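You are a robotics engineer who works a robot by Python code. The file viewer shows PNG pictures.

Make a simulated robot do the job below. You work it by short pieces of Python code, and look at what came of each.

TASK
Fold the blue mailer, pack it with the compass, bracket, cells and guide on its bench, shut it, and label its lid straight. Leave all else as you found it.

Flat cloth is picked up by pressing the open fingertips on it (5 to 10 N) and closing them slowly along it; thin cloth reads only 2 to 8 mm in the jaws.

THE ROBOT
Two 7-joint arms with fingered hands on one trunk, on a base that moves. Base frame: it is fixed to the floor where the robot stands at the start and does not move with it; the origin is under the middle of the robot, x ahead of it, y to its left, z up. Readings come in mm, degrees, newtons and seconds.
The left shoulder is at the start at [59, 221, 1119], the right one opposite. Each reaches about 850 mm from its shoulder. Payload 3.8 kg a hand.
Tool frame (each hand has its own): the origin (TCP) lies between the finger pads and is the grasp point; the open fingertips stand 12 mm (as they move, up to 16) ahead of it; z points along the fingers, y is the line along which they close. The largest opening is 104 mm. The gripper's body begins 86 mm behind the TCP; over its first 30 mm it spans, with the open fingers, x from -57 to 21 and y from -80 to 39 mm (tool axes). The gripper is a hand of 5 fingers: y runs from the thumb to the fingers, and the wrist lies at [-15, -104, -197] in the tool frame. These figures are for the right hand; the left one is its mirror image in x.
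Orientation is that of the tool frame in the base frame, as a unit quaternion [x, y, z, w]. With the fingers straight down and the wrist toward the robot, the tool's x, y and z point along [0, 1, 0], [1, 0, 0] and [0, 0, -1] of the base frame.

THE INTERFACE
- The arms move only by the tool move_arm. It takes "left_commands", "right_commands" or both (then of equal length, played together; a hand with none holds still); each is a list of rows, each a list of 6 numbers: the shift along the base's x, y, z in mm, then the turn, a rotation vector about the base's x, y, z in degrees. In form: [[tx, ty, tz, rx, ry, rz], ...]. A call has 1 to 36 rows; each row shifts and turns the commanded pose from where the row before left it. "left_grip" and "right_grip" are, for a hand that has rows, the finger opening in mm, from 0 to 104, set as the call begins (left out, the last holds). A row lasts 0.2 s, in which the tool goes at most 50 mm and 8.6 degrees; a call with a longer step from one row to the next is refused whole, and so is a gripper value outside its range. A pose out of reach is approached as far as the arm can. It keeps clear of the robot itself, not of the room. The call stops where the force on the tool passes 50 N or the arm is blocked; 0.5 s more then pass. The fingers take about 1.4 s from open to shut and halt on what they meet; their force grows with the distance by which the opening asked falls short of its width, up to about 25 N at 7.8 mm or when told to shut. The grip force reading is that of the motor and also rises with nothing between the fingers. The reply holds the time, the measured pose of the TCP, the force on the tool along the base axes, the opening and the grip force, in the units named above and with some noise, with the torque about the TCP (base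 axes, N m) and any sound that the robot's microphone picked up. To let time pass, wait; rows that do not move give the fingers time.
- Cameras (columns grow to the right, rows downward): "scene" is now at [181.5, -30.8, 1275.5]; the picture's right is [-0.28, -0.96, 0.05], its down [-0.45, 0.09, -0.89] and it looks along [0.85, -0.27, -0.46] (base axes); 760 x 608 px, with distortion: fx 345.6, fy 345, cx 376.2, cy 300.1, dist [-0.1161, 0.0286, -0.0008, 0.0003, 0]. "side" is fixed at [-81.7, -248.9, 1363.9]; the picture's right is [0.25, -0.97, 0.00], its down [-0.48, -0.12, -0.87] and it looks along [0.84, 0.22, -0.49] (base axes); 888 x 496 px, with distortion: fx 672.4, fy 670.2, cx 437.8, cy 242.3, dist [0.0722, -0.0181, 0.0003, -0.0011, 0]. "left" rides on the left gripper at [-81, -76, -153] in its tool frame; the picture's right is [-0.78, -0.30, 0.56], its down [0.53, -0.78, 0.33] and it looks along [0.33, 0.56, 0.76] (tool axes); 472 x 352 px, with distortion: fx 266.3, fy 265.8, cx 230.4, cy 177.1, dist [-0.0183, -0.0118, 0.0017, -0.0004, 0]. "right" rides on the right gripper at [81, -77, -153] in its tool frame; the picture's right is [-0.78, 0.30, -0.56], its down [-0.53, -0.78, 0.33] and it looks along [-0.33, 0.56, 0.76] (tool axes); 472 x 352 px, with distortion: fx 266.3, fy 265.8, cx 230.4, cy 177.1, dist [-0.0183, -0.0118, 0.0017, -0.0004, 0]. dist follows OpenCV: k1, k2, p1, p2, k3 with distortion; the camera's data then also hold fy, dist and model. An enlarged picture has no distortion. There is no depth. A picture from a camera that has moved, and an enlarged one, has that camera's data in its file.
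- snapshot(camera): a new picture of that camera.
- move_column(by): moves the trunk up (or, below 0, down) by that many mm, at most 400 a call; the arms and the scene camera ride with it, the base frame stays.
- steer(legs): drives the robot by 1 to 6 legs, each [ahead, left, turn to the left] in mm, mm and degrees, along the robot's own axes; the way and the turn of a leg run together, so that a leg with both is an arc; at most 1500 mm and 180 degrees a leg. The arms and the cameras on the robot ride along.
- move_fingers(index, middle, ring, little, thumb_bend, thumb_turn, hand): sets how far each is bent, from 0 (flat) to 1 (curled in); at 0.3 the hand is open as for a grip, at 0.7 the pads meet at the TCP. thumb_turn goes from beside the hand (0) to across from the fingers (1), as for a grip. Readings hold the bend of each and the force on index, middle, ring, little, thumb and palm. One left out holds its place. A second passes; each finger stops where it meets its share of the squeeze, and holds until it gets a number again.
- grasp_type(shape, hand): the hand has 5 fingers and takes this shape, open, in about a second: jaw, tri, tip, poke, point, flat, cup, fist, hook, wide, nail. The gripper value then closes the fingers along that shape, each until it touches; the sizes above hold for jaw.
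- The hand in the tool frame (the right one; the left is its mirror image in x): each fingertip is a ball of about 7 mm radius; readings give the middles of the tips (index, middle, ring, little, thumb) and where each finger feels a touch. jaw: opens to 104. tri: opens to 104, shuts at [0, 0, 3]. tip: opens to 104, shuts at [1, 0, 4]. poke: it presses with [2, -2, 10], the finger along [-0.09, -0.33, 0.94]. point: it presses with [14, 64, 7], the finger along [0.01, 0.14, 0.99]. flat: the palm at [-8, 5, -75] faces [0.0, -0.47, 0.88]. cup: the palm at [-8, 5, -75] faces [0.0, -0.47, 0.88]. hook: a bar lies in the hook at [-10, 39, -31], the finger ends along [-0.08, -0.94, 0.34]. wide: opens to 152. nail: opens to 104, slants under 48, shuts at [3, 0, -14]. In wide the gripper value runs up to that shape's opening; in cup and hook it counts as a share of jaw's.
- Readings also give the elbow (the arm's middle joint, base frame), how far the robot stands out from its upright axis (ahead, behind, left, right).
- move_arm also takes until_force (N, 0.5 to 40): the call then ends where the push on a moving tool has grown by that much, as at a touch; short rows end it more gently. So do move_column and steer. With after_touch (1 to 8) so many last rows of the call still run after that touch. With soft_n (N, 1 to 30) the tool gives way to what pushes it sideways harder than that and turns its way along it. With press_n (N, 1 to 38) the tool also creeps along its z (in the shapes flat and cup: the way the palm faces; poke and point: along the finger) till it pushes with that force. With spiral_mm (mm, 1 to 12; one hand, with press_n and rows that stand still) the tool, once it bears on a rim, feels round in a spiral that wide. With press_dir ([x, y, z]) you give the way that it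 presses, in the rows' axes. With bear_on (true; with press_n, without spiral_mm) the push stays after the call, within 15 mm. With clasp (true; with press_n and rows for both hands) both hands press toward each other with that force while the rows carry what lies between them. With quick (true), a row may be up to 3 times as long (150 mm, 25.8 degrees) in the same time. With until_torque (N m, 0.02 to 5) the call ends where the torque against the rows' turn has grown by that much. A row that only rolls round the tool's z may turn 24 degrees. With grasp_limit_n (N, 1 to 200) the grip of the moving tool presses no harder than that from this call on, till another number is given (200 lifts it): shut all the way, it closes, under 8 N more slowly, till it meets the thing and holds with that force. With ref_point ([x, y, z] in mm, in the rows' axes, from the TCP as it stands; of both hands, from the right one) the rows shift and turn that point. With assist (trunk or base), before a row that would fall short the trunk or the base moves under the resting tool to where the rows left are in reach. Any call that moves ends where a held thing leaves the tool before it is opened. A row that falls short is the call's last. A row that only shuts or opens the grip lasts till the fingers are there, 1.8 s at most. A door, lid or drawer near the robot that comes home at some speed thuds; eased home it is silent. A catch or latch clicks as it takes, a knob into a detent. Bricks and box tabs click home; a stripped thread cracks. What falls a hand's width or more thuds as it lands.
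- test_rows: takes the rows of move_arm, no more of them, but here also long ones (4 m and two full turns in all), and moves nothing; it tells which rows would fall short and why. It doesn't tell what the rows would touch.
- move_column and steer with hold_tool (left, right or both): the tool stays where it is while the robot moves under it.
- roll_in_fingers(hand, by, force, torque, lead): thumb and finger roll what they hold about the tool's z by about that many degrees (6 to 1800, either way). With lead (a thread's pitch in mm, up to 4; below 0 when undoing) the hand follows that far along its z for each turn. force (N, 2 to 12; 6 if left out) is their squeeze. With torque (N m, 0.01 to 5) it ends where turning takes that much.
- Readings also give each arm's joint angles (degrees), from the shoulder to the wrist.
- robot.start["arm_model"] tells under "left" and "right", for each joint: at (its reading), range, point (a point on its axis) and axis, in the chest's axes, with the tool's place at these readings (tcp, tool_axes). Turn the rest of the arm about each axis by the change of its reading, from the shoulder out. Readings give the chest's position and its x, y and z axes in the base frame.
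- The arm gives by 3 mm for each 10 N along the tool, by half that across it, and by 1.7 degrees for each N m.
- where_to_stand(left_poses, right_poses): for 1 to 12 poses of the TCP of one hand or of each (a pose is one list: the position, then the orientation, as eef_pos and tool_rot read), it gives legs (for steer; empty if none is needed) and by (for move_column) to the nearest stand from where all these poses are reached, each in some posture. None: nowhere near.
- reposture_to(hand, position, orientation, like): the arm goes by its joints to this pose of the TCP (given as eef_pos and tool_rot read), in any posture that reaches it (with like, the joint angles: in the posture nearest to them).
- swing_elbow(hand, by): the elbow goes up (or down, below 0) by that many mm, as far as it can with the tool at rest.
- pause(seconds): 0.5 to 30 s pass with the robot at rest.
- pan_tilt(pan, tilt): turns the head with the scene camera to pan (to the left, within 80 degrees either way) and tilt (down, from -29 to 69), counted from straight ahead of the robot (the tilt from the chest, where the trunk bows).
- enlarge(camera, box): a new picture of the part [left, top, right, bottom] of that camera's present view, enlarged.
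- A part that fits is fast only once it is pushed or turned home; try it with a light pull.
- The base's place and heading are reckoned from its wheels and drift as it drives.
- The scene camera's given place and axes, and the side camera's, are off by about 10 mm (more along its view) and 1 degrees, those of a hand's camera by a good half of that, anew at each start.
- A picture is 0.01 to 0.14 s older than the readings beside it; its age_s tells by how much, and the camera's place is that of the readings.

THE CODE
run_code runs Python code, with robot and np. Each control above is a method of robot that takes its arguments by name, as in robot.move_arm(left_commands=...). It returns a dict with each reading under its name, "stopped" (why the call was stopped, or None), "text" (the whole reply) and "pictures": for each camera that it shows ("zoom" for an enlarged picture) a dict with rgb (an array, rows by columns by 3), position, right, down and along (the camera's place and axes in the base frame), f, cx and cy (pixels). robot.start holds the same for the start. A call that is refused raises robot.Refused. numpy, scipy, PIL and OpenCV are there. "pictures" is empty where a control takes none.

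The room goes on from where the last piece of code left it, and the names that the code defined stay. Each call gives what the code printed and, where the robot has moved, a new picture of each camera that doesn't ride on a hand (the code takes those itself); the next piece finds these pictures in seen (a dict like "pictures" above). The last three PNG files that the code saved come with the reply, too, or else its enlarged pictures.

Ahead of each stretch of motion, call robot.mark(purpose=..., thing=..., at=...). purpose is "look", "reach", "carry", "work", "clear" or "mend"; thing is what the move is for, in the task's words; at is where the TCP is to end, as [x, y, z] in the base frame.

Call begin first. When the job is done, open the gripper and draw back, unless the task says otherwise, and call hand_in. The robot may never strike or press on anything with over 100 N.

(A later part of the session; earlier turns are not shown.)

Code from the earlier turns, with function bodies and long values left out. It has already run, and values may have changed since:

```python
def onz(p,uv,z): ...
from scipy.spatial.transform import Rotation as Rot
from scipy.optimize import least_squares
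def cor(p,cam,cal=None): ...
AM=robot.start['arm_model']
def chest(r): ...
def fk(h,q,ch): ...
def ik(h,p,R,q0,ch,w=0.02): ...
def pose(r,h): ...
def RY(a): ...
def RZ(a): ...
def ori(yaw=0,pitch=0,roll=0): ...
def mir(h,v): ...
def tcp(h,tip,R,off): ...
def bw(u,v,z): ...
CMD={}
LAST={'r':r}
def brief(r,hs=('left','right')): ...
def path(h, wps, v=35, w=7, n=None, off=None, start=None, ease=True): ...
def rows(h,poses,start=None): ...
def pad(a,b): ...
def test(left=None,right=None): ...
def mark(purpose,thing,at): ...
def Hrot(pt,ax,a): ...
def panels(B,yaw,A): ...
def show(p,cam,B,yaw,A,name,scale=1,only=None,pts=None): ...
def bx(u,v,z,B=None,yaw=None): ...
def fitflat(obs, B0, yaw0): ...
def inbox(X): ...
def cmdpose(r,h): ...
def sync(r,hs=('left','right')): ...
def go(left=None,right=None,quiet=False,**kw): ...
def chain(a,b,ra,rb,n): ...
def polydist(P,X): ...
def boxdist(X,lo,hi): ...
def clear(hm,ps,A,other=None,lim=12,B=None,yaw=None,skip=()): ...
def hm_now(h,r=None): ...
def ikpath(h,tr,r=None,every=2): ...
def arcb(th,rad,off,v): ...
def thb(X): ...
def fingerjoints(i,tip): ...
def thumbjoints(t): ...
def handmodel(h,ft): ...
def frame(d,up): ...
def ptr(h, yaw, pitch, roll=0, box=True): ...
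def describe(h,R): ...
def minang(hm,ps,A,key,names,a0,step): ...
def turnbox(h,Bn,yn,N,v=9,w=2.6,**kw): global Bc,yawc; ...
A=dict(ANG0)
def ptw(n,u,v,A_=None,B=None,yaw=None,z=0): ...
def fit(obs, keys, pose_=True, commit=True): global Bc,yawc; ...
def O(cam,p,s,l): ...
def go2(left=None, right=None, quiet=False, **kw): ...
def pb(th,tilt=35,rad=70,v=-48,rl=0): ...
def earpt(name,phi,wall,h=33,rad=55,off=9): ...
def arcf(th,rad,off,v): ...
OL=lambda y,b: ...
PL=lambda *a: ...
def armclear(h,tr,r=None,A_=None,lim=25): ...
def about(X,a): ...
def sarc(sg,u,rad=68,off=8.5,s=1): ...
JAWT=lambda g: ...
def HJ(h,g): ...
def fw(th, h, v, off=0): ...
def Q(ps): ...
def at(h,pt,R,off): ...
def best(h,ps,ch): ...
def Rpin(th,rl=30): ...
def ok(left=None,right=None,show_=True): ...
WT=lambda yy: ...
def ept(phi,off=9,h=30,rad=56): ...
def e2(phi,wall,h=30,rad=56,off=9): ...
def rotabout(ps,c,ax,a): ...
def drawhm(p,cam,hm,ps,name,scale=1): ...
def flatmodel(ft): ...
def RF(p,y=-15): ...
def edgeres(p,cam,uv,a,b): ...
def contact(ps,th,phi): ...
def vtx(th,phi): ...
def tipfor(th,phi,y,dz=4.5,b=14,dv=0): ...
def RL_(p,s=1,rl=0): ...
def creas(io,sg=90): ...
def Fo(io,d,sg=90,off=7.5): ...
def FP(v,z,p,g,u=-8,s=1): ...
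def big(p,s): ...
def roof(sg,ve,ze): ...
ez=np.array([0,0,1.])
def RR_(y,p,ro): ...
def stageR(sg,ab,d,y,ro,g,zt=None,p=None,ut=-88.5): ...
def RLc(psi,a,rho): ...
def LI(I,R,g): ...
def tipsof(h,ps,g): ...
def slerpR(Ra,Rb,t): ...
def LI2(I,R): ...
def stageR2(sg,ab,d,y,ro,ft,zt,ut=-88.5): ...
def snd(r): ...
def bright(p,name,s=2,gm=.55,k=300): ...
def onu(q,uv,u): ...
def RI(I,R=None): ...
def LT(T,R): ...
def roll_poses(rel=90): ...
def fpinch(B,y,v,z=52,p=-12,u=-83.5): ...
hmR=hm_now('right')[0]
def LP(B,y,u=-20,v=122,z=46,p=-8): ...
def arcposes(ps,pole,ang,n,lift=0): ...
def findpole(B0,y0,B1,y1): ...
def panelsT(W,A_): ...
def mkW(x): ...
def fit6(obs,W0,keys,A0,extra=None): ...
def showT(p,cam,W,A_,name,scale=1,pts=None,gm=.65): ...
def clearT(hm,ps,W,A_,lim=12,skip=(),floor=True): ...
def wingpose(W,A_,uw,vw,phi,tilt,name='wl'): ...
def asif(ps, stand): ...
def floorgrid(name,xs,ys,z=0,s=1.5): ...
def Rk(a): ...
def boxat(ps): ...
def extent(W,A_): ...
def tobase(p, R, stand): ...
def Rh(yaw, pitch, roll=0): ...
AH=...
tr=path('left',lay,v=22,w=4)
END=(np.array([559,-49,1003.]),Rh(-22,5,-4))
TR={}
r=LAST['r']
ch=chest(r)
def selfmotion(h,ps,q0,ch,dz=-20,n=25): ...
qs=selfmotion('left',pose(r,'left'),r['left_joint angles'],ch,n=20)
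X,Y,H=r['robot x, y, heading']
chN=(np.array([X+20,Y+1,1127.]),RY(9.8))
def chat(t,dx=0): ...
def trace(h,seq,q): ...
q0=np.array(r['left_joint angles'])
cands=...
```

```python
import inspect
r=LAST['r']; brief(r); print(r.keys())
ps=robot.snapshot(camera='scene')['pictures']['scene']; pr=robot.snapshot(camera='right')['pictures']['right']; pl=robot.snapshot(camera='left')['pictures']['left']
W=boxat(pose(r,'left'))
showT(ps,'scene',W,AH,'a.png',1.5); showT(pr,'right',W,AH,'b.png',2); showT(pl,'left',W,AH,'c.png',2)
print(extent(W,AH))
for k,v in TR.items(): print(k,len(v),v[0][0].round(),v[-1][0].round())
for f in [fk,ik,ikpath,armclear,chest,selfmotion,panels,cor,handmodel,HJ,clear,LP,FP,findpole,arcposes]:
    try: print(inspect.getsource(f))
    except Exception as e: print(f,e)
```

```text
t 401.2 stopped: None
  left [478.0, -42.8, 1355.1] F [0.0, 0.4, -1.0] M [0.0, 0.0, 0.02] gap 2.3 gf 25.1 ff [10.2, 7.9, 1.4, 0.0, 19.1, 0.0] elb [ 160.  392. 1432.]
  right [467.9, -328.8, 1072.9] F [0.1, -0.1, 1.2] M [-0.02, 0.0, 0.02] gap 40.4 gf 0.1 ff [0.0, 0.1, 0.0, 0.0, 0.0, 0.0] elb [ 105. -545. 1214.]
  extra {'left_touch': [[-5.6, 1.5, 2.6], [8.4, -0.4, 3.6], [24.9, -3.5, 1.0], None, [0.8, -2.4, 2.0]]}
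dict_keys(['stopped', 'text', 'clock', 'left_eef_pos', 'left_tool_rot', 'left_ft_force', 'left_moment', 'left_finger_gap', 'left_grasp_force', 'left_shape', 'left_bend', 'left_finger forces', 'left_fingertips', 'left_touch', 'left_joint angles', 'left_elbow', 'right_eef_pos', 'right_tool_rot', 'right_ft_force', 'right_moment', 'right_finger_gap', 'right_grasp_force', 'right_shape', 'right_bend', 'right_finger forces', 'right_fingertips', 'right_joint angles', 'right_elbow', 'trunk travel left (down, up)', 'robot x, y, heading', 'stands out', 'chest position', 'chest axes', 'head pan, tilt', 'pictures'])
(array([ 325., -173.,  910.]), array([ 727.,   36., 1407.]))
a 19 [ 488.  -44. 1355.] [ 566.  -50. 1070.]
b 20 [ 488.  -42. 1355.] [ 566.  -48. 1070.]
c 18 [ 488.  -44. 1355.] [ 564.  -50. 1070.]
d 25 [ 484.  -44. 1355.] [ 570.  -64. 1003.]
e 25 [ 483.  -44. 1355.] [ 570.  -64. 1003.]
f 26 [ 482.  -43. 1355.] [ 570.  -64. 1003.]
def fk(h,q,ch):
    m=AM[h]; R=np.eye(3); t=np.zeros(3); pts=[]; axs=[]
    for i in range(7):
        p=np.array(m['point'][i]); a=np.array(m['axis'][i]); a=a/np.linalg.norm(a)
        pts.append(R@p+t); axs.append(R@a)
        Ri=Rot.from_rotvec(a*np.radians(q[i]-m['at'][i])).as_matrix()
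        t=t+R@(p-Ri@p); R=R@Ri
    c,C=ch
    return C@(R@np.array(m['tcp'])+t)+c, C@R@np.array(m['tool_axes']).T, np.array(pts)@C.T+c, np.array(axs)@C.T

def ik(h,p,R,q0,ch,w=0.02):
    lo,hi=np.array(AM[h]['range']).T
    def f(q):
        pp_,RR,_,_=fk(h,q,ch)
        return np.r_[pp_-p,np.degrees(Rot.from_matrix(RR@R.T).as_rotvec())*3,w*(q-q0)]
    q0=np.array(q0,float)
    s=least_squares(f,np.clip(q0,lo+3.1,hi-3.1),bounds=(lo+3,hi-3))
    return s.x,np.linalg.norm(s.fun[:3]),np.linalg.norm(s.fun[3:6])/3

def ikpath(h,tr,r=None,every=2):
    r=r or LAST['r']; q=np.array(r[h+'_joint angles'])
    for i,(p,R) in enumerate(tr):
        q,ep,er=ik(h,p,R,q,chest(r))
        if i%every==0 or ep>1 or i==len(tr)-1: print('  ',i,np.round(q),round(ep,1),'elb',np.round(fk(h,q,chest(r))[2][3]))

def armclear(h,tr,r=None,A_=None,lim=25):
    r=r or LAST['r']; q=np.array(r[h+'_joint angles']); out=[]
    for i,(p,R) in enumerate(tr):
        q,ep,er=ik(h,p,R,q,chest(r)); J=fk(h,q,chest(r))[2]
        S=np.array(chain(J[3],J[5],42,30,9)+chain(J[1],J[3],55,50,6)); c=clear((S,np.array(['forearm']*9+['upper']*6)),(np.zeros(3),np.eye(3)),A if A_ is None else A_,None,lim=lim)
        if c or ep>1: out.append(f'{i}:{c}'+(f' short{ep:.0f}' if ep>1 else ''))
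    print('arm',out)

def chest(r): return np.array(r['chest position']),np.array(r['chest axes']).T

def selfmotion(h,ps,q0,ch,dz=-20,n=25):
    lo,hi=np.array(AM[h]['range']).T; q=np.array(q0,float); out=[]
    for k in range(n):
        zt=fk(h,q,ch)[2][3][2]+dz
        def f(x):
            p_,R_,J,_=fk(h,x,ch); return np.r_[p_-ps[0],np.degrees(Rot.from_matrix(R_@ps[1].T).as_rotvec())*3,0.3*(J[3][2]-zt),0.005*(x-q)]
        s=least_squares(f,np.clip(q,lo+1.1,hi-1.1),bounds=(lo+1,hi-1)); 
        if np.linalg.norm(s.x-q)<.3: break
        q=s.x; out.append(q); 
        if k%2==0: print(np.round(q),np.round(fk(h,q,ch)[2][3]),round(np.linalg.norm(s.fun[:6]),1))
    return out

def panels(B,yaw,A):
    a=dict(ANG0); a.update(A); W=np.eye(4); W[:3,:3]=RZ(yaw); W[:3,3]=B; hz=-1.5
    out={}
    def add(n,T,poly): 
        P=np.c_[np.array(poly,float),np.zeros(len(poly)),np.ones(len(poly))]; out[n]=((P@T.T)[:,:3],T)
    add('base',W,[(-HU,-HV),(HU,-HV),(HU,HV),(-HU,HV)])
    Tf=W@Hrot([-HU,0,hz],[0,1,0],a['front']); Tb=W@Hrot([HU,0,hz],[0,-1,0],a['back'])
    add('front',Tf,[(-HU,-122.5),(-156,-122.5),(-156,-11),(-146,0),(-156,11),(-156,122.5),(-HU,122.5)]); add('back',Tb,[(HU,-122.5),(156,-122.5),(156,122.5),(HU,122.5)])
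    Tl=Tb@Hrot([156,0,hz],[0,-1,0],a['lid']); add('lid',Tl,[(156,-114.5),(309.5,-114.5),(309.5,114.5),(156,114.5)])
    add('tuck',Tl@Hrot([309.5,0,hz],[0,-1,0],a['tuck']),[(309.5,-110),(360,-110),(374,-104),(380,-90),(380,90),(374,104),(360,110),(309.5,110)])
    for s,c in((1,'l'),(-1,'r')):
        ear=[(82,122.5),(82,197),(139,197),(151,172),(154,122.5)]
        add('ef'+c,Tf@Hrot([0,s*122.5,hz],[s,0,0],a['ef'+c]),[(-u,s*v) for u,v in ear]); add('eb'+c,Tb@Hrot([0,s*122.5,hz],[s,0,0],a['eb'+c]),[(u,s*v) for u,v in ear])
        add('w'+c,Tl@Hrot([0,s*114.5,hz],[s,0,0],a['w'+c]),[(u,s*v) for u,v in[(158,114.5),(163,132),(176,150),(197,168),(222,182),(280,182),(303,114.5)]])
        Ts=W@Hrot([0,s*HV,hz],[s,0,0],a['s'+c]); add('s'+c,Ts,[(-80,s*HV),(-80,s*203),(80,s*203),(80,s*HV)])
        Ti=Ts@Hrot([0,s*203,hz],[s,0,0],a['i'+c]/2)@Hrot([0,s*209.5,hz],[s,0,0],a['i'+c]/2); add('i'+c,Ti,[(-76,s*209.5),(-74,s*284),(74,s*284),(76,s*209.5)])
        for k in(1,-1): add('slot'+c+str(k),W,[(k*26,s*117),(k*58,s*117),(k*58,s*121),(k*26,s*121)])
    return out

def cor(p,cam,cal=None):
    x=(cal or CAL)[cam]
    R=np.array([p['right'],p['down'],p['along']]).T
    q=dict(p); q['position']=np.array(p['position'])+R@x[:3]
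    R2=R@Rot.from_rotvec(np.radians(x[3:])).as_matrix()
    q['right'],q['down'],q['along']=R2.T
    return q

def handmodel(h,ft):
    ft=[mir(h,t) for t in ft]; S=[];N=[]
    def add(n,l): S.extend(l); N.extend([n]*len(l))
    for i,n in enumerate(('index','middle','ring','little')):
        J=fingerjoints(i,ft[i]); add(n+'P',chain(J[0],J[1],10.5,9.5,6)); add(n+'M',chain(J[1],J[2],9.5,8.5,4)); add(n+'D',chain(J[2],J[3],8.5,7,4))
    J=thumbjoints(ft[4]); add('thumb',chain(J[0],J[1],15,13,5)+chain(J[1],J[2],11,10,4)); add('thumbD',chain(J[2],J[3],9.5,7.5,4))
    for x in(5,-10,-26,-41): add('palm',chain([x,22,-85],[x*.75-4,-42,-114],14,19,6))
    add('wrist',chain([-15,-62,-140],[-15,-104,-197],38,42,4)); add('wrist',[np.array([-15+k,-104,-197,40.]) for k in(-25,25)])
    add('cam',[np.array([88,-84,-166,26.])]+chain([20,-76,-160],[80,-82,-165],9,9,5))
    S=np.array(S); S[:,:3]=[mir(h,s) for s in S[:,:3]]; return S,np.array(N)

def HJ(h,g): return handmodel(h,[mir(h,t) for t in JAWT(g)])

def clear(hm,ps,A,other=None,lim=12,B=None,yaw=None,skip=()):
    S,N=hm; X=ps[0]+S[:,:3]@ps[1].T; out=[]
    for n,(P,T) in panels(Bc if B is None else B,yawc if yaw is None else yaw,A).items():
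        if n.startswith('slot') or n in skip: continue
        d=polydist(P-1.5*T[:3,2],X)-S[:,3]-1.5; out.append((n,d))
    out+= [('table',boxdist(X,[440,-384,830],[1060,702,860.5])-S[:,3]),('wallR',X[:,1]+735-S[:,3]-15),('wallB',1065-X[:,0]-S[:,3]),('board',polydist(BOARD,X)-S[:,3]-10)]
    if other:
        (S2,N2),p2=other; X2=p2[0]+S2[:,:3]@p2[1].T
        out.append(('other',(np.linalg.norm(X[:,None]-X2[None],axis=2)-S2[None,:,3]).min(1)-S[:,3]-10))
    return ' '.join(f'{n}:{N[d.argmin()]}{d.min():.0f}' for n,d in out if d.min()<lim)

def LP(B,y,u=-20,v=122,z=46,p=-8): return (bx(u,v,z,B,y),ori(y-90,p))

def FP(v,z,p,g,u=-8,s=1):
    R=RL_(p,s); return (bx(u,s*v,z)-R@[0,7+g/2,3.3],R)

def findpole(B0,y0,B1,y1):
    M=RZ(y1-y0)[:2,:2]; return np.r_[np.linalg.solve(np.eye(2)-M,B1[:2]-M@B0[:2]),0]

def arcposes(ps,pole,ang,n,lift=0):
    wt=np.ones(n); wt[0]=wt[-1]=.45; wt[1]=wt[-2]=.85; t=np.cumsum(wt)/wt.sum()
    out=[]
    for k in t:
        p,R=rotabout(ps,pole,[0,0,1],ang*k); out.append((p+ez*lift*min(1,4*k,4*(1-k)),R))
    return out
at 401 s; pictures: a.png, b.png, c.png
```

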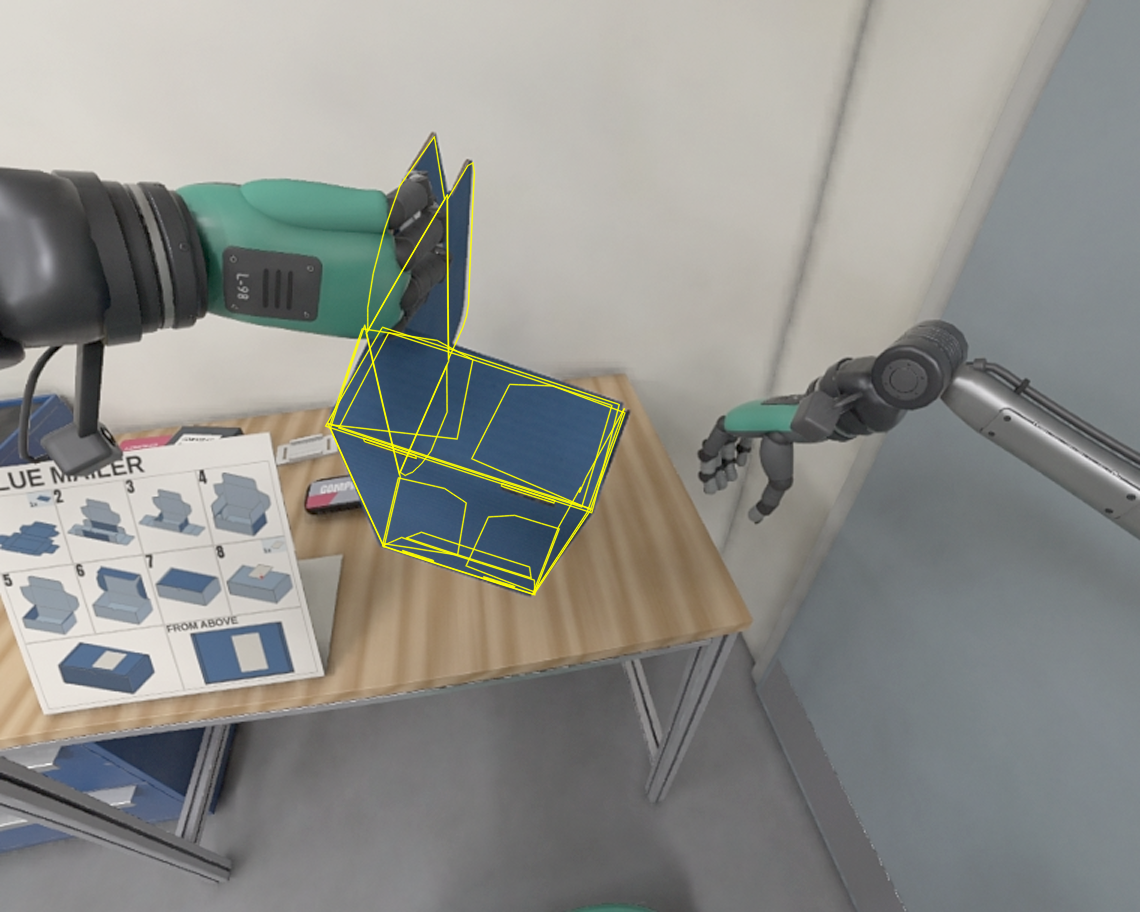

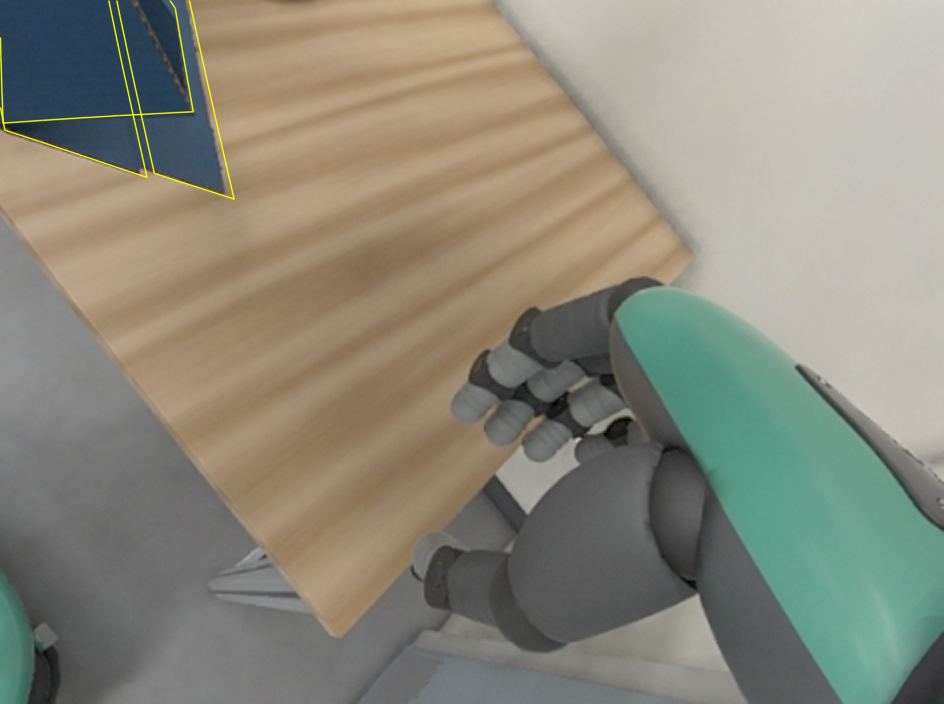

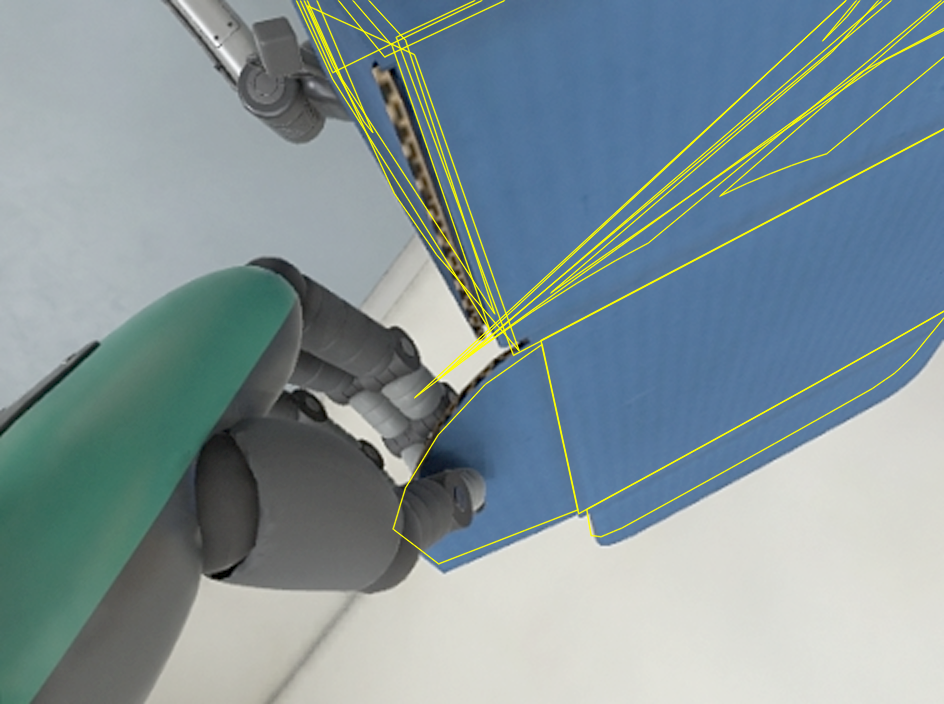

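```python
r=LAST['r']; print(AM['left']['range']); print(r['left_joint angles'], r['chest position'], r['chest axes'], r['trunk travel left (down, up)'], r['stands out'])
def simq(h,tr,q,chs,every=2):
    for i,((p,R),ch) in enumerate(zip(tr,chs)):
        q,ep,er=ik(h,p,R,q,ch)
        if i%every==0 or ep>1 or i==len(tr)-1: print('  ',i,np.round(p),np.round(q),round(ep,1),round(er,1),'elb',np.round(fk(h,q,ch)[2][3]))
    return q
c0,C0=chest(r); q0=np.array(r['left_joint angles'])
ps0=CMD['left']
print('column with hold')
q1=simq('left',[ps0]*10,q0,[(c0-ez*20*(k+1),C0) for k in range(10)],3)
ch1=(c0-ez*200,C0)
tr=path('left',[((600,-90,1340),Rh(-26,-8,18)),((680,-125,1310),Rh(-30,-12,15)),((640,-100,1250),Rh(-30,-14,12)),((585,-70,1190),Rh(-30,-14,9)),((570,-64,1100),Rh(-28,-6,3)),((570,-64,1003),Rh(-27,5,-4))],v=25,w=4)
print(len(tr)); q2=simq('left',tr,q1,[ch1]*len(tr))
for k in 'def':
    print(k); 
    for p,R in TR[k][::3]: 
        e=Rot.from_matrix(R@np.array([[0,0,1.],[0,-1,0],[1,0,0]])).as_euler('ZYX',degrees=True); print('   ',p.round(),e.round())
```

```text
[[-66.0, 170.0], [-23.0, 147.0], [-147.0, 147.0], [2.0, 144.0], [-164.0, 164.0], [-115.0, 115.0], [-172.0, 172.0]]
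[-46.9, 120.3, 62.0, 132.6, -128.9, 15.1, 134.7] [-10.9, -67.4, 1328.7] [[0.9999, 0.0027, -0.0099], [-0.0027, 1.0, 0.0], [0.0099, 0.0, 1.0]] [-399.0, 57.0] [521.0, 351.0, 530.0, 559.0]
column with hold
   0 [ 478.  -43. 1355.] [ -40.  122.   59.  131. -121.   14.  131.] 0.0 0.0 elb [ 154.  389. 1431.]
   3 [ 478.  -43. 1355.] [-30. 125.  58. 126. -88.  14. 107.] 0.0 0.0 elb [ 137.  379. 1402.]
   6 [ 478.  -43. 1355.] [-33. 126.  68. 119. -71.  23.  93.] 0.0 0.0 elb [ 142.  375. 1344.]
   9 [ 478.  -43. 1355.] [-33. 129.  75. 110. -61.  31.  86.] 0.0 0.0 elb [ 148.  363. 1297.]
25
   0 [ 488.  -47. 1355.] [-35. 130.  76. 108. -60.  29.  84.] 0.0 0.0 elb [ 156.  360. 1295.]
   2 [ 531.  -62. 1352.] [-45. 134.  81. 101. -57.  26.  73.] 0.0 0.0 elb [ 191.  345. 1281.]
   4 [ 576.  -80. 1345.] [-57. 139.  88.  92. -52.  24.  59.] 0.0 0.0 elb [ 231.  324. 1255.]
   6 [ 621.  -99. 1336.] [-63. 144.  89.  83. -36.  22.  38.] 7.6 1.2 elb [ 255.  302. 1241.]
   7 [ 643. -108. 1330.] [-63. 144.  85.  83. -22.  18.  24.] 24.6 3.1 elb [ 256.  302. 1239.]
   8 [ 664. -118. 1323.] [-63. 144.  82.  83.  -8.  16.  10.] 43.0 4.4 elb [ 257.  302. 1238.]
   9 [ 680. -125. 1308.] [-63. 144.  79.  83.   7.  15.  -5.] 55.4 4.9 elb [ 257.  303. 1236.]
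   10 [ 669. -118. 1287.] [-63. 144.  76.  84.  17.  16. -14.] 40.7 3.6 elb [ 258.  303. 1235.]
   11 [ 655. -109. 1269.] [-63. 144.  74.  85.  26.  18. -22.] 24.0 2.3 elb [ 258.  303. 1234.]
   12 [ 641. -100. 1251.] [-63. 144.  71.  85.  35.  20. -31.] 8.1 0.9 elb [ 258.  303. 1232.]
   14 [ 608.  -82. 1220.] [-63. 138.  68.  94.  48.  22. -46.] 0.0 0.0 elb [ 244.  328. 1224.]
   16 [ 582.  -69. 1181.] [-63. 133.  63. 103.  60.  23. -59.] 0.0 0.0 elb [ 231.  348. 1214.]
   18 [ 572.  -65. 1133.] [-63. 133.  57. 106.  69.  25. -67.] 0.0 0.0 elb [ 229.  352. 1211.]
   20 [ 570.  -64. 1084.] [-63. 135.  51. 107.  77.  28. -70.] 0.0 0.0 elb [ 236.  344. 1211.]
   22 [ 570.  -64. 1035.] [-63. 139.  44. 106.  83.  33. -70.] 0.0 0.0 elb [ 248.  329. 1214.]
   24 [ 570.  -64. 1003.] [-63. 143.  39. 104.  86.  37. -68.] 0.0 0.0 elb [ 258.  314. 1217.]
d
    [ 484.  -44. 1355.] [-19.   0.  22.]
    [ 527.  -55. 1352.] [-28.  -2.  18.]
    [ 583.  -68. 1337.] [-30.  -8.  16.]
    [ 600.  -72. 1285.] [-30. -14.  13.]
    [ 595.  -71. 1226.] [-30. -14.  11.]
    [ 582.  -68. 1168.] [-30. -10.   7.]
    [ 578.  -67. 1108.] [-29.  -6.   4.]
    [ 573.  -65. 1049.] [-29.   0.  -1.]
    [ 570.  -64. 1003.] [-28.   5.  -4.]
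e
    [ 483.  -44. 1355.] [-19.   0.  21.]
    [ 526.  -55. 1352.] [-25.  -1.  14.]
    [ 582.  -68. 1337.] [-27.  -6.  10.]
    [ 600.  -72. 1286.] [-27. -12.   9.]
    [ 595.  -71. 1227.] [-27. -12.   7.]
    [ 582.  -68. 1168.] [-27.  -8.   4.]
    [ 578.  -67. 1109.] [-27.  -4.   2.]
    [ 573.  -65. 1049.] [-27.   2.  -1.]
    [ 570.  -64. 1003.] [-27.   8.  -4.]
f
    [ 482.  -43. 1355.] [-20.   0.  22.]
    [ 513.  -50. 1353.] [-29.   0.  21.]
    [ 568.  -68. 1343.] [-34.  -3.  20.]
    [ 600.  -80. 1304.] [-34. -11.  16.]
    [ 599.  -79. 1244.] [-33. -13.  13.]
    [ 586.  -74. 1186.] [-31. -10.   9.]
    [ 579.  -69. 1127.] [-30.  -5.   6.]
    [ 575.  -66. 1067.] [-29.   2.   2.]
    [ 571.  -64. 1011.] [-27.  11.  -2.]
at 401 s; pictures: none, as the robot has not moved
```

```python
print(robot.start['stands out'], AM['left']['point'],AM['left']['axis'],AM['left']['at'])
q=cor(ps,'scene')
for z in (200,300,400,500): print(z,[onz(q,np.array(uv)/1.5,z).round() for uv in [(570,911),(610,905),(655,911)]])
print(onz(q,np.array([653,800])/1.5,0).round(), onz(q,np.array([228,878])/1.5,0).round())
def wq(q,ch):
    J=fk('left',q,ch)[2]; return J[1].round(),J[3].round(),J[5].round()
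print(wq(q0,(c0,C0)))
for dx in (100,150):
    print('dx',dx)
    chs=[(c0+np.array([dx*(k+1)/8,0,0]),C0) for k in range(8)]
    sh=np.array([dx,0,0.])
    ch1=(c0+sh-ez*200,C0); st=(ps0[0]+sh,ps0[1])
    q1=simq('left',[st]*10,q0,[(c0+sh-ez*20*(k+1),C0) for k in range(10)],30)
    tr=path('left',[((600+dx,-130,1320),Rh(-28,-8,18)),((660,-112,1240),Rh(-30,-10,12)),((590,-75,1130),Rh(-30,-10,8)),((570,-64,1060),Rh(-28,-3,2)),((570,-64,1003),Rh(-27,5,-4))],v=25,w=4,start=st)
    q2=simq('left',tr,q1,[ch1]*len(tr))
```

```text
[691.0, 316.0, 310.0, 563.0] [[39.7, 152.2, 0.2], [39.7, 221.2, 0.2], [121.1, 232.3, -30.3], [321.5, 241.7, -79.2], [387.7, 187.9, -11.3], [470.2, 65.0, 155.6], [510.4, 65.0, 118.0]] [[0.0, -1.0, 0.0001], [0.3509, 0.0001, 0.9364], [-0.9289, -0.1262, 0.3481], [-0.0973, -0.8239, -0.5583], [-0.3701, 0.5507, -0.7482], [-0.3876, -0.8235, -0.4144], [-0.7303, 0.0, 0.6831]] [69.44, 7.25, -33.85, 89.21, 18.64, -103.94, 34.58]
200 [array([ 251., -110.,  200.]), array([ 246., -187.,  200.]), array([ 220., -269.,  200.])]
300 [array([ 242., -108.,  300.]), array([ 237., -179.,  300.]), array([ 212., -254.,  300.])]
400 [array([ 232., -106.,  400.]), array([ 227., -171.,  400.]), array([ 205., -240.,  400.])]
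500 [array([ 222., -104.,  500.]), array([ 218., -163.,  500.]), array([ 198., -225.,  500.])]
[ 456. -361.    0.] [455. 666.   0.]
(array([  28.,  154., 1328.]), array([ 162.,  393., 1433.]), array([ 318.,  104., 1409.]))
dx 100
   0 [ 578.  -43. 1355.] [ -40.  122.   59.  131. -121.   14.  131.] 0.0 0.0 elb [ 254.  389. 1431.]
   9 [ 578.  -43. 1355.] [-33. 129.  75. 110. -61.  31.  86.] 0.0 0.0 elb [ 248.  363. 1297.]
   0 [ 587.  -49. 1355.] [-35. 131.  76. 108. -61.  30.  85.] 0.0 0.0 elb [ 255.  358. 1297.]
   2 [ 624.  -74. 1353.] [-42. 136.  79. 101. -59.  26.  77.] 0.0 0.0 elb [ 288.  335. 1295.]
   4 [ 664. -102. 1346.] [-51. 142.  84.  92. -56.  24.  67.] 0.0 0.0 elb [ 325.  310. 1280.]
   5 [ 682. -116. 1340.] [-59. 144.  90.  89. -58.  24.  63.] 4.0 0.8 elb [ 347.  302. 1256.]
   6 [ 698. -129. 1327.] [-63. 144.  90.  89. -50.  19.  52.] 13.1 2.0 elb [ 355.  302. 1241.]
   7 [ 695. -128. 1305.] [-63. 144.  86.  90. -35.  16.  39.] 4.5 0.6 elb [ 356.  302. 1240.]
   8 [ 684. -123. 1284.] [-63. 142.  83.  94. -23.  13.  28.] 0.0 0.0 elb [ 351.  311. 1236.]
   10 [ 661. -113. 1242.] [-63. 136.  77. 103.  15.   8. -11.] 0.0 0.0 elb [ 338.  335. 1226.]
   12 [ 635. -100. 1203.] [-63. 131.  72. 112.  58.   9. -56.] 0.0 0.0 elb [ 323.  356. 1215.]
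   14 [ 608.  -85. 1165.] [-63. 126.  67. 120.  79.  13. -80.] 0.0 0.0 elb [ 306.  375. 1204.]
   16 [ 587.  -73. 1123.] [-63. 123.  59. 125.  86.  18. -92.] 0.0 0.0 elb [ 296.  386. 1195.]
   18 [ 572.  -65. 1077.] [-63. 122.  53. 129.  92.  22. -96.] 0.0 0.0 elb [ 292.  390. 1190.]
   20 [ 570.  -64. 1030.] [-63. 126.  46. 128.  96.  27. -95.] 0.0 0.0 elb [ 304.  379. 1193.]
   22 [ 570.  -64. 1003.] [-63. 129.  42. 127.  98.  30. -92.] 0.0 0.0 elb [ 314.  370. 1197.]
dx 150
   0 [ 628.  -43. 1355.] [ -40.  122.   59.  131. -121.   14.  131.] 0.0 0.0 elb [ 304.  389. 1431.]
   9 [ 628.  -43. 1355.] [-33. 129.  75. 110. -61.  31.  86.] 0.0 0.0 elb [ 298.  363. 1297.]
   0 [ 638.  -48. 1355.] [-35. 130.  76. 108. -61.  30.  85.] 0.0 0.0 elb [ 305.  358. 1297.]
   2 [ 676.  -73. 1353.] [-42. 136.  79. 101. -58.  27.  77.] 0.0 0.0 elb [ 339.  336. 1293.]
   4 [ 716. -101. 1346.] [-52. 142.  84.  92. -55.  24.  66.] 0.0 0.0 elb [ 377.  311. 1277.]
   5 [ 734. -116. 1339.] [-60. 144.  90.  89. -57.  24.  62.] 3.8 0.7 elb [ 398.  302. 1254.]
   6 [ 749. -129. 1325.] [-63. 144.  89.  89. -48.  19.  50.] 13.1 1.9 elb [ 405.  302. 1241.]
   7 [ 739. -128. 1305.] [-63. 144.  87.  90. -38.  17.  42.] 1.3 0.2 elb [ 406.  302. 1240.]
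   8 [ 720. -125. 1290.] [-63. 141.  85.  97. -37.  13.  41.] 0.0 0.0 elb [ 398.  317. 1235.]
   10 [ 681. -117. 1260.] [-63. 134.  82. 109. -36.   6.  40.] 0.0 0.0 elb [ 380.  344. 1225.]
   12 [ 648. -108. 1225.] [-63. 128.  78. 119. -75.  -1.  79.] 0.3 0.4 elb [ 363.  365. 1214.]
   14 [ 620.  -93. 1187.] [-61. 123.  71. 127. -72.  -8.  73.] 0.0 0.0 elb [ 343.  384. 1207.]
   16 [ 597.  -79. 1146.] [-63. 118.  65. 134. -74. -12.  69.] 0.0 0.0 elb [ 328.  399. 1189.]
   18 [ 579.  -69. 1101.] [-63. 116.  57. 138. -76. -18.  68.] 0.0 0.0 elb [ 319.  406. 1181.]
   20 [ 570.  -64. 1054.] [-63. 117.  49. 139. -75. -22.  69.] 0.0 0.0 elb [ 323.  404. 1179.]
   22 [ 570.  -64. 1012.] [-63. 122.  42. 137. -75. -28.  73.] 0.0 0.0 elb [ 339.  393. 1184.]
   23 [ 570.  -64. 1003.] [-63. 123.  41. 137. -75. -29.  74.] 0.0 0.0 elb [ 343.  390. 1186.]
at 401 s; pictures: none, as the robot has not moved
```

```python
mark('mend','blue mailer',CMD['left'][0]+[130,0,0])
r=robot.steer(legs=[[130,0,0]],hold_tool='right'); sync(r); brief(r); print(r['robot x, y, heading'],r['right_joint angles'],r['stands out'])
if not r['stopped']:
    r=robot.move_column(by=-200,hold_tool='both'); sync(r); brief(r); print(r['left_joint angles'],r['right_joint angles'],r['chest position'])
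ps=robot.snapshot(camera='scene')['pictures']['scene']; pl=robot.snapshot(camera='left')['pictures']['left']
W=boxat(pose(r,'left'))
showT(ps,'scene',W,AH,'a.png',1.5); showT(pl,'left',W,AH,'c.png',2)
```

```text
t 406.0 stopped: None
  left [609.2, -40.9, 1354.9] F [-0.2, 0.3, -1.1] M [0.01, -0.01, -0.02] gap 0.9 gf 25.2 ff [10.9, 7.7, 1.1, 0.1, 19.2, 0.0] elb [ 292.  394. 1434.]
  right [468.9, -326.5, 1074.2] F [-0.4, 0.4, 0.3] M [-0.01, 0.0, 0.05] gap 40.4 gf 0.1 ff [0.0, 0.0, 0.0, 0.1, 0.0, 0.1] elb [ 165. -557. 1448.]
  extra {'left_touch': [[-7.9, 3.0, 2.2], [12.3, -0.4, 2.7], [24.1, -4.0, -0.3], None, [-0.2, -1.9, 2.2]]}
[151.3, -67.2, 0.3] [11.7, 116.4, -33.3, 140.7, 81.3, -22.2, 25.9] [479.0, 349.0, 530.0, 568.0]
t 409.6 stopped: None
  left [608.2, -40.8, 1357.2] F [0.3, 0.5, -0.9] M [0.04, 0.03, -0.03] gap 0.9 gf 24.9 ff [10.5, 7.8, 2.7, 0.0, 19.9, 0.0] elb [ 294.  374. 1298.]
  right [469.2, -327.8, 1074.3] F [-0.3, 0.2, -0.7] M [0.01, -0.01, -0.03] gap 40.4 gf 0.1 ff [0.0, 0.0, 0.1, 0.1, 0.1, 0.0] elb [  84. -516. 1261.]
  extra {'left_touch': [[-7.1, 2.3, 1.7], [12.0, -1.7, 3.0], [24.0, -4.2, 0.0], None, [0.8, -1.7, 2.5]]}
[-14.5, 126.7, 72.5, 115.5, -59.7, 31.4, 91.5] [59.5, 131.2, -24.8, 140.6, 136.8, -53.6, -0.6] [167.0, -66.3, 1127.1]
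at 410 s; pictures: scene, side, a.png, c.png
```

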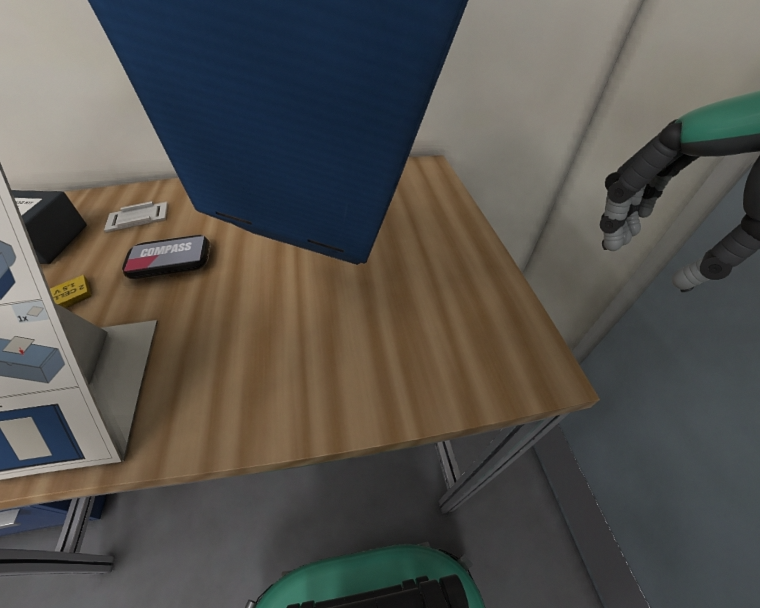

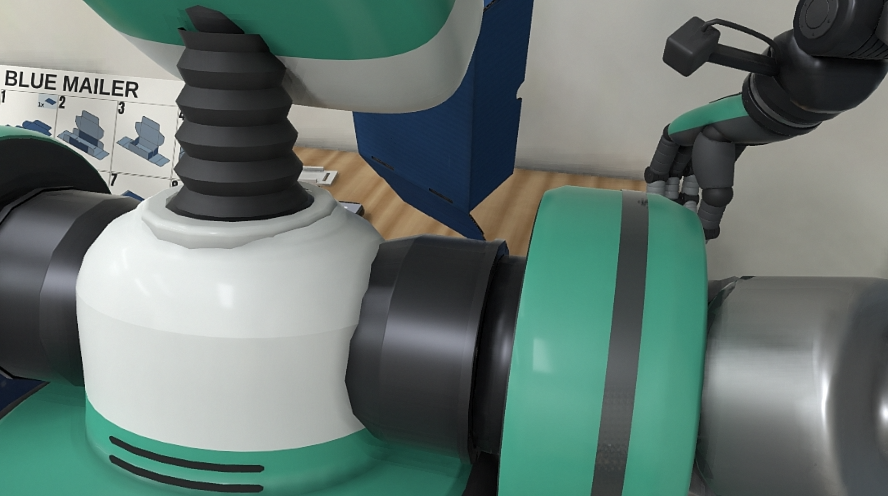

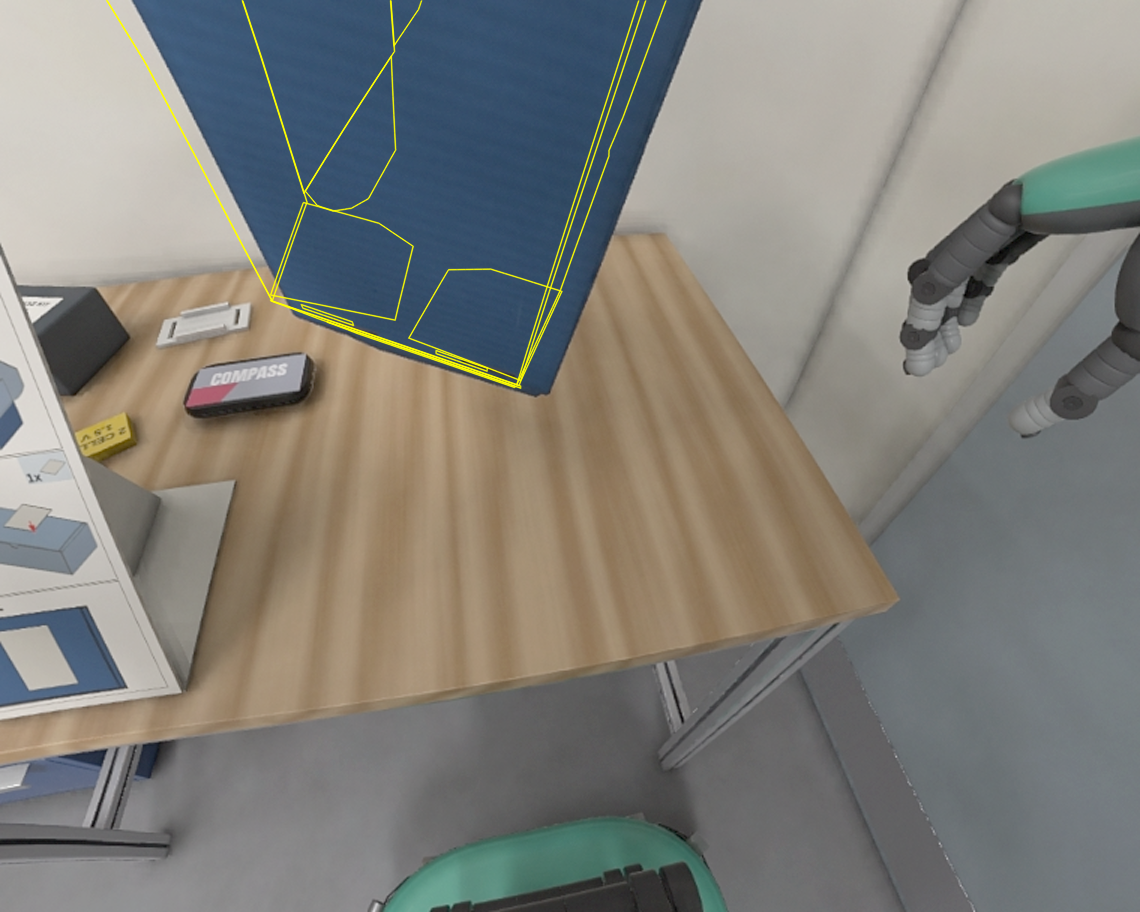

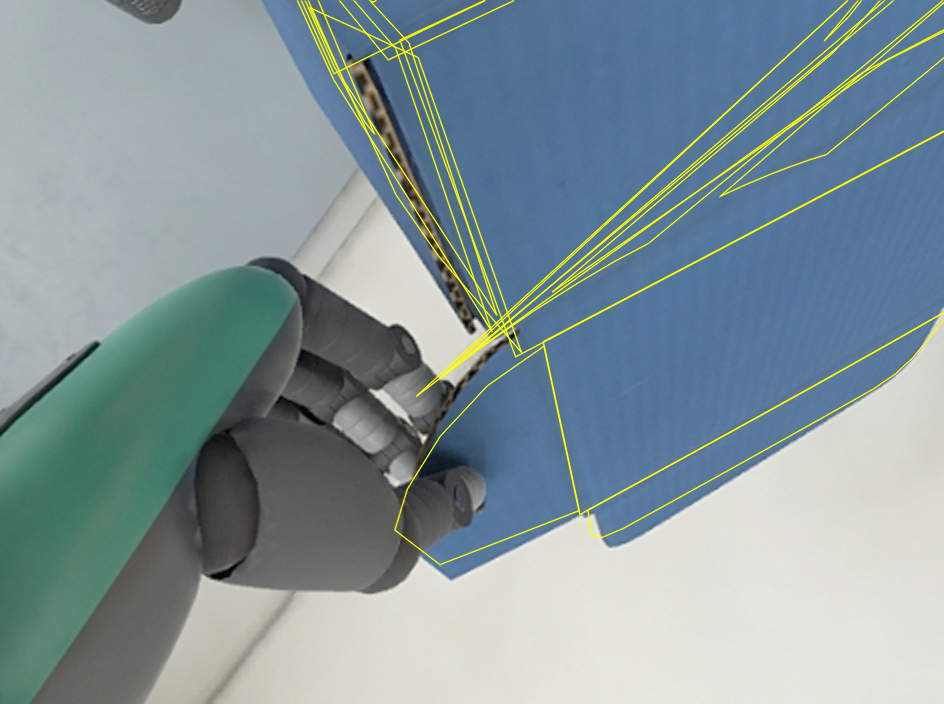

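```python
def laybox(ps,ang):
    # box pivoted about the pinch axis by ang
    W=boxat(ps); H=np.eye(4); Rr=Rot.from_rotvec(ps[1][:,1]*np.radians(ang)).as_matrix(); H[:3,:3]=Rr; H[:3,3]=ps[0]-Rr@ps[0]; return H@W
def settle(ps):
    for a in np.arange(0,90,.5):
        W=laybox(ps,a); 
        if extent(W,AH)[0][2]>=861: return a,W
    return None,W
cands={}
for yw in (-26,-30,-34):
    tr=path('left',[((680,-95,1345),Rh(yw+4,-4,20)),((728,-128,1300),Rh(yw,-8,18)),((670,-108,1245),Rh(yw,-10,14)),((600,-75,1170),Rh(yw,-10,9)),((570,-64,1080),Rh(yw+1,-4,3)),((570,-64,1003),Rh(-27,5,-4))],v=22,w=4)
    print(yw); ok(left=tr); cands[yw]=tr
tr=cands[-30]; ikpath('left',tr)
hmR=hm_now('right') if hm_now.__code__.co_argcount==1 else hm_now(LAST['r'],'right')
for i in range(0,len(tr),2):
    a,W=settle(tr[i]); PN=panelsT(W,AH); T=PN['ir'][0][1:3].mean(0); H=PN['sr'][0][[0,3]]
    print(i,tr[i][0].round(),a,'tilt',round(np.degrees(np.arcsin(W[2,1]))),'roll',round(np.degrees(np.arcsin(W[2,0]))),'T',T.round(),'H',H[:,2].round(),extent(W,AH),clearT(hmR,CMD['right'],W,AH,60))
```

```text
-26
26 rows: left hand would fall short: row 20, 21 (row 20: joint 4 at its end (1 is at the shoulder); short by 23.0 mm and 2.0 degrees; another posture of the arm reaches the last pose; with assist the robot looks for a place from which the rows are in reach)
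-30
26 rows: left hand would fall short: row 21 (row 21: joint 4 at its end (1 is at the shoulder); short by 11.0 mm and 1.0 degrees; another posture of the arm reaches the last pose; with assist the robot looks for a place from which the rows are in reach)
-34
26 rows: every row is in reach
   0 [-16. 128.  73. 114. -59.  30.  90.] 0.0 elb [ 301.  370. 1297.]
   2 [-25. 132.  76. 109. -56.  26.  81.] 0.0 elb [ 333.  355. 1293.]
   4 [-35. 136.  81. 103. -53.  23.  71.] 0.0 elb [ 370.  338. 1280.]
   6 [-45. 140.  86.  98. -51.  20.  62.] 0.0 elb [ 404.  323. 1257.]
   8 [-53. 139.  88. 100. -52.  15.  56.] 0.0 elb [ 419.  324. 1229.]
   10 [-50. 133.  82. 111. -53.   7.  59.] 0.0 elb [ 398.  349. 1227.]
   12 [-47. 127.  75. 121. -54.  -0.  60.] 0.0 elb [ 376.  370. 1225.]
   14 [-46. 121.  71. 130. -54.  -5.  59.] 0.0 elb [ 355.  390. 1212.]
   16 [-47. 116.  67. 137. -55.  -8.  57.] 0.0 elb [ 338.  407. 1193.]
   18 [-58. 111.  71. 141. -62.  -8.  58.] 2.9 elb [ 330.  418. 1161.]
   19 [-63. 110.  72. 141. -81.  -8.  74.] 7.1 elb [ 327.  421. 1149.]
   20 [-62. 110.  66. 141. -90. -11.  83.] 9.2 elb [ 326.  421. 1148.]
   21 [-62. 111.  62. 141. -89. -14.  81.] 8.9 elb [ 329.  420. 1148.]
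   22 [-61. 112.  57. 141. -85. -17.  76.] 7.7 elb [ 334.  417. 1148.]
   23 [-61. 113.  53. 141. -80. -19.  72.] 6.2 elb [ 341.  414. 1149.]
   24 [-61. 115.  51. 141. -76. -22.  69.] 4.6 elb [ 347.  411. 1149.]
   25 [-61. 116.  49. 141. -74. -23.  68.] 3.6 elb [ 350.  408. 1150.]
Traceback (most recent call last):
  File "code220", line 14, in <module>
    hmR=hm_now('right') if hm_now.__code__.co_argcount==1 else hm_now(LAST['r'],'right')
                                                               ~~~~~~^^^^^^^^^^^^^^^^^^^
  File "code28", line 46, in hm_now
    def hm_now(h,r=None): r=r or LAST['r']; return handmodel(h,r[h+'_fingertips']),pose(r,h)
                                                                 ~^~~~~~~~~~~~~~
TypeError: unsupported operand type(s) for +: 'dict' and 'str'
at 410 s; pictures: scene, side
```

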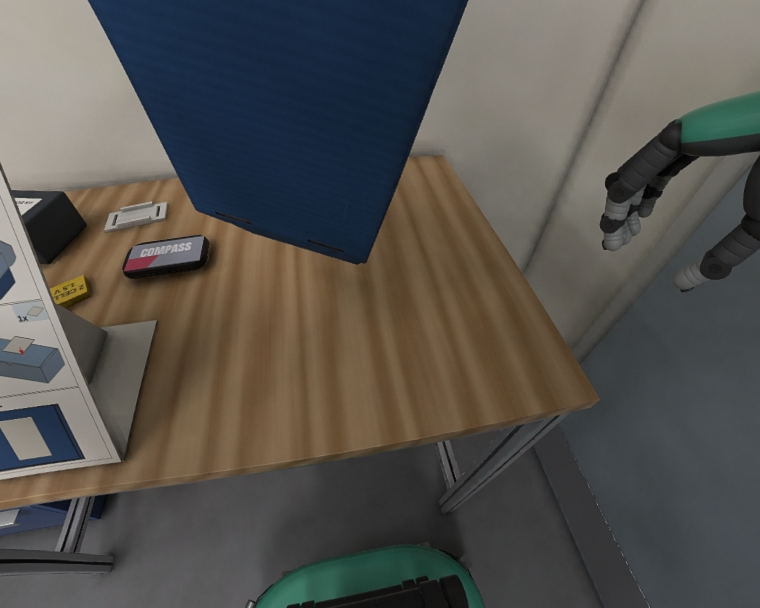

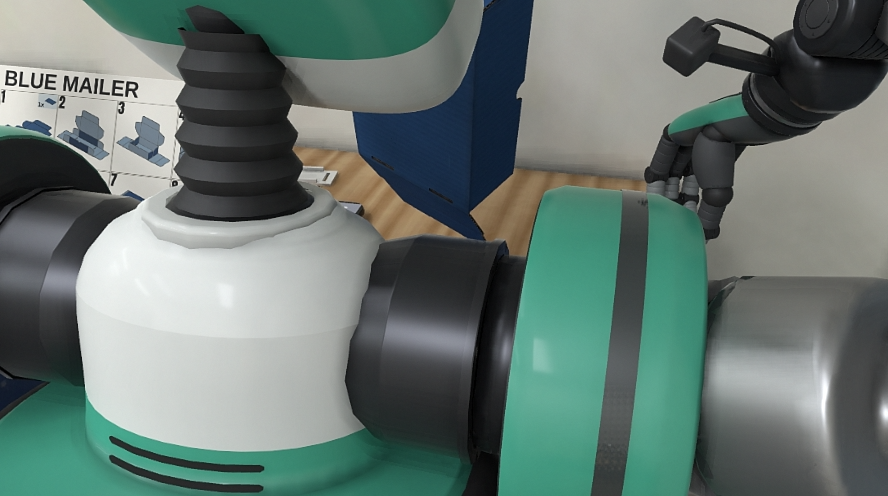

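```python
hmR,psR=hm_now('right'); hmL,_=hm_now('left')
for yw in (-30,-28):
    tr=path('left',[((685,-95,1345),Rh(yw+4,-4,20)),((740,-130,1300),Rh(yw,-8,18)),((682,-108,1245),Rh(yw,-10,14)),((612,-76,1170),Rh(yw,-10,9)),((588,-68,1080),Rh(yw+1,-4,3)),((584,-66,1003),Rh(-28,5,-4))],v=22,w=4)
    print(yw); ok(left=tr); cands[yw]=tr
tr=cands[-30]
for i in list(range(0,len(tr),2))+[len(tr)-1]:
    a,W=settle(tr[i]); PN=panelsT(W,AH); T=PN['ir'][0][1:3].mean(0); H=PN['sr'][0][[0,3]]
    print(i,tr[i][0].round(),a,'tilt',round(np.degrees(np.arcsin(W[2,1]))),'roll',round(np.degrees(np.arcsin(W[2,0]))),'T',T.round(),'H',H[:,2].round(),extent(W,AH),clearT(hmR,psR,W,AH,60),'|',clearT(hmL,tr[i],W,AH,10,skip=('wl',)),'|',clear(hmL,tr[i],A,None,40,B=np.array([0,0,-999.])))
```

```text
-30
26 rows: every row is in reach
-28
26 rows: every row is in reach
0 [ 616.  -47. 1357.] 0.0 tilt 64 roll 16 T [713. -54. 933.] H [1019. 1062.] (array([ 462., -176.,  913.]), array([ 866.,   30., 1410.]))  |  | 
2 [ 649.  -70. 1353.] 0.0 tilt 63 roll 15 T [753. -95. 932.] H [1016. 1057.] (array([ 492., -196.,  913.]), array([ 899.,   -2., 1408.]))  |  | 
4 [ 685.  -95. 1345.] 0.0 tilt 62 roll 14 T [ 796. -140.  927.] H [1009. 1047.] (array([ 525., -218.,  910.]), array([ 935.,  -36., 1402.]))  |  | 
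6 [ 718. -116. 1328.] 0.0 tilt 60 roll 13 T [ 839. -179.  914.] H [ 993. 1029.] (array([ 558., -249.,  898.]), array([ 969.,  -57., 1386.]))  |  | 
8 [ 739. -130. 1295.] 0.0 tilt 59 roll 11 T [ 864. -213.  887.] H [964. 995.] (array([ 579., -276.,  872.]), array([ 989.,  -71., 1355.]))  |  | 
10 [ 708. -118. 1266.] 4.0 tilt 55 roll 9 T [ 854. -235.  873.] H [942. 968.] (array([ 553., -297.,  861.]), array([ 963.,  -64., 1331.]))  |  | 
12 [ 676. -105. 1239.] 10.0 tilt 48 roll 8 T [ 851. -258.  871.] H [926. 948.] (array([ 529., -320.,  861.]), array([ 935.,  -57., 1312.]))  |  | 
14 [ 645.  -91. 1211.] 15.5 tilt 43 roll 7 T [ 840. -276.  869.] H [911. 930.] (array([ 505., -337.,  861.]), array([ 905.,  -50., 1299.]))  |  | 
16 [ 617.  -78. 1180.] 21.5 tilt 37 roll 5 T [ 830. -293.  867.] H [896. 911.] (array([ 484., -354.,  861.]), array([ 880.,  -45., 1282.]))  |  | 
18 [ 601.  -72. 1140.] 30.0 tilt 30 roll 3 T [ 833. -319.  868.] H [880. 890.] (array([ 476., -380.,  863.]), array([ 875.,  -49., 1258.]))  |  | 
20 [ 590.  -69. 1097.] 39.0 tilt 24 roll 1 T [ 836. -342.  864.] H [863. 867.] (array([ 473., -402.,  863.]), array([ 878.,  -54., 1228.]))  |  | 
22 [ 586.  -67. 1054.] 53.0 tilt 14 roll -1 T [ 854. -368.  891.] H [865. 862.] (array([ 484., -429.,  862.]), array([ 897.,  -49., 1204.]))  |  | 
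24 [ 584.  -66. 1013.] 67.0 tilt 5 roll -4 T [ 871. -380.  921.] H [874. 863.] (array([ 497., -441.,  863.]), array([ 913.,  -44., 1177.]))  |  | 
25 [ 584.  -66. 1003.] 70.0 tilt 3 roll -5 T [ 874. -380.  925.] H [875. 862.] (array([ 500., -441.,  861.]), array([ 916.,  -42., 1169.]))  |  | table:cam38 board:wrist39
at 410 s; pictures: scene, side
```

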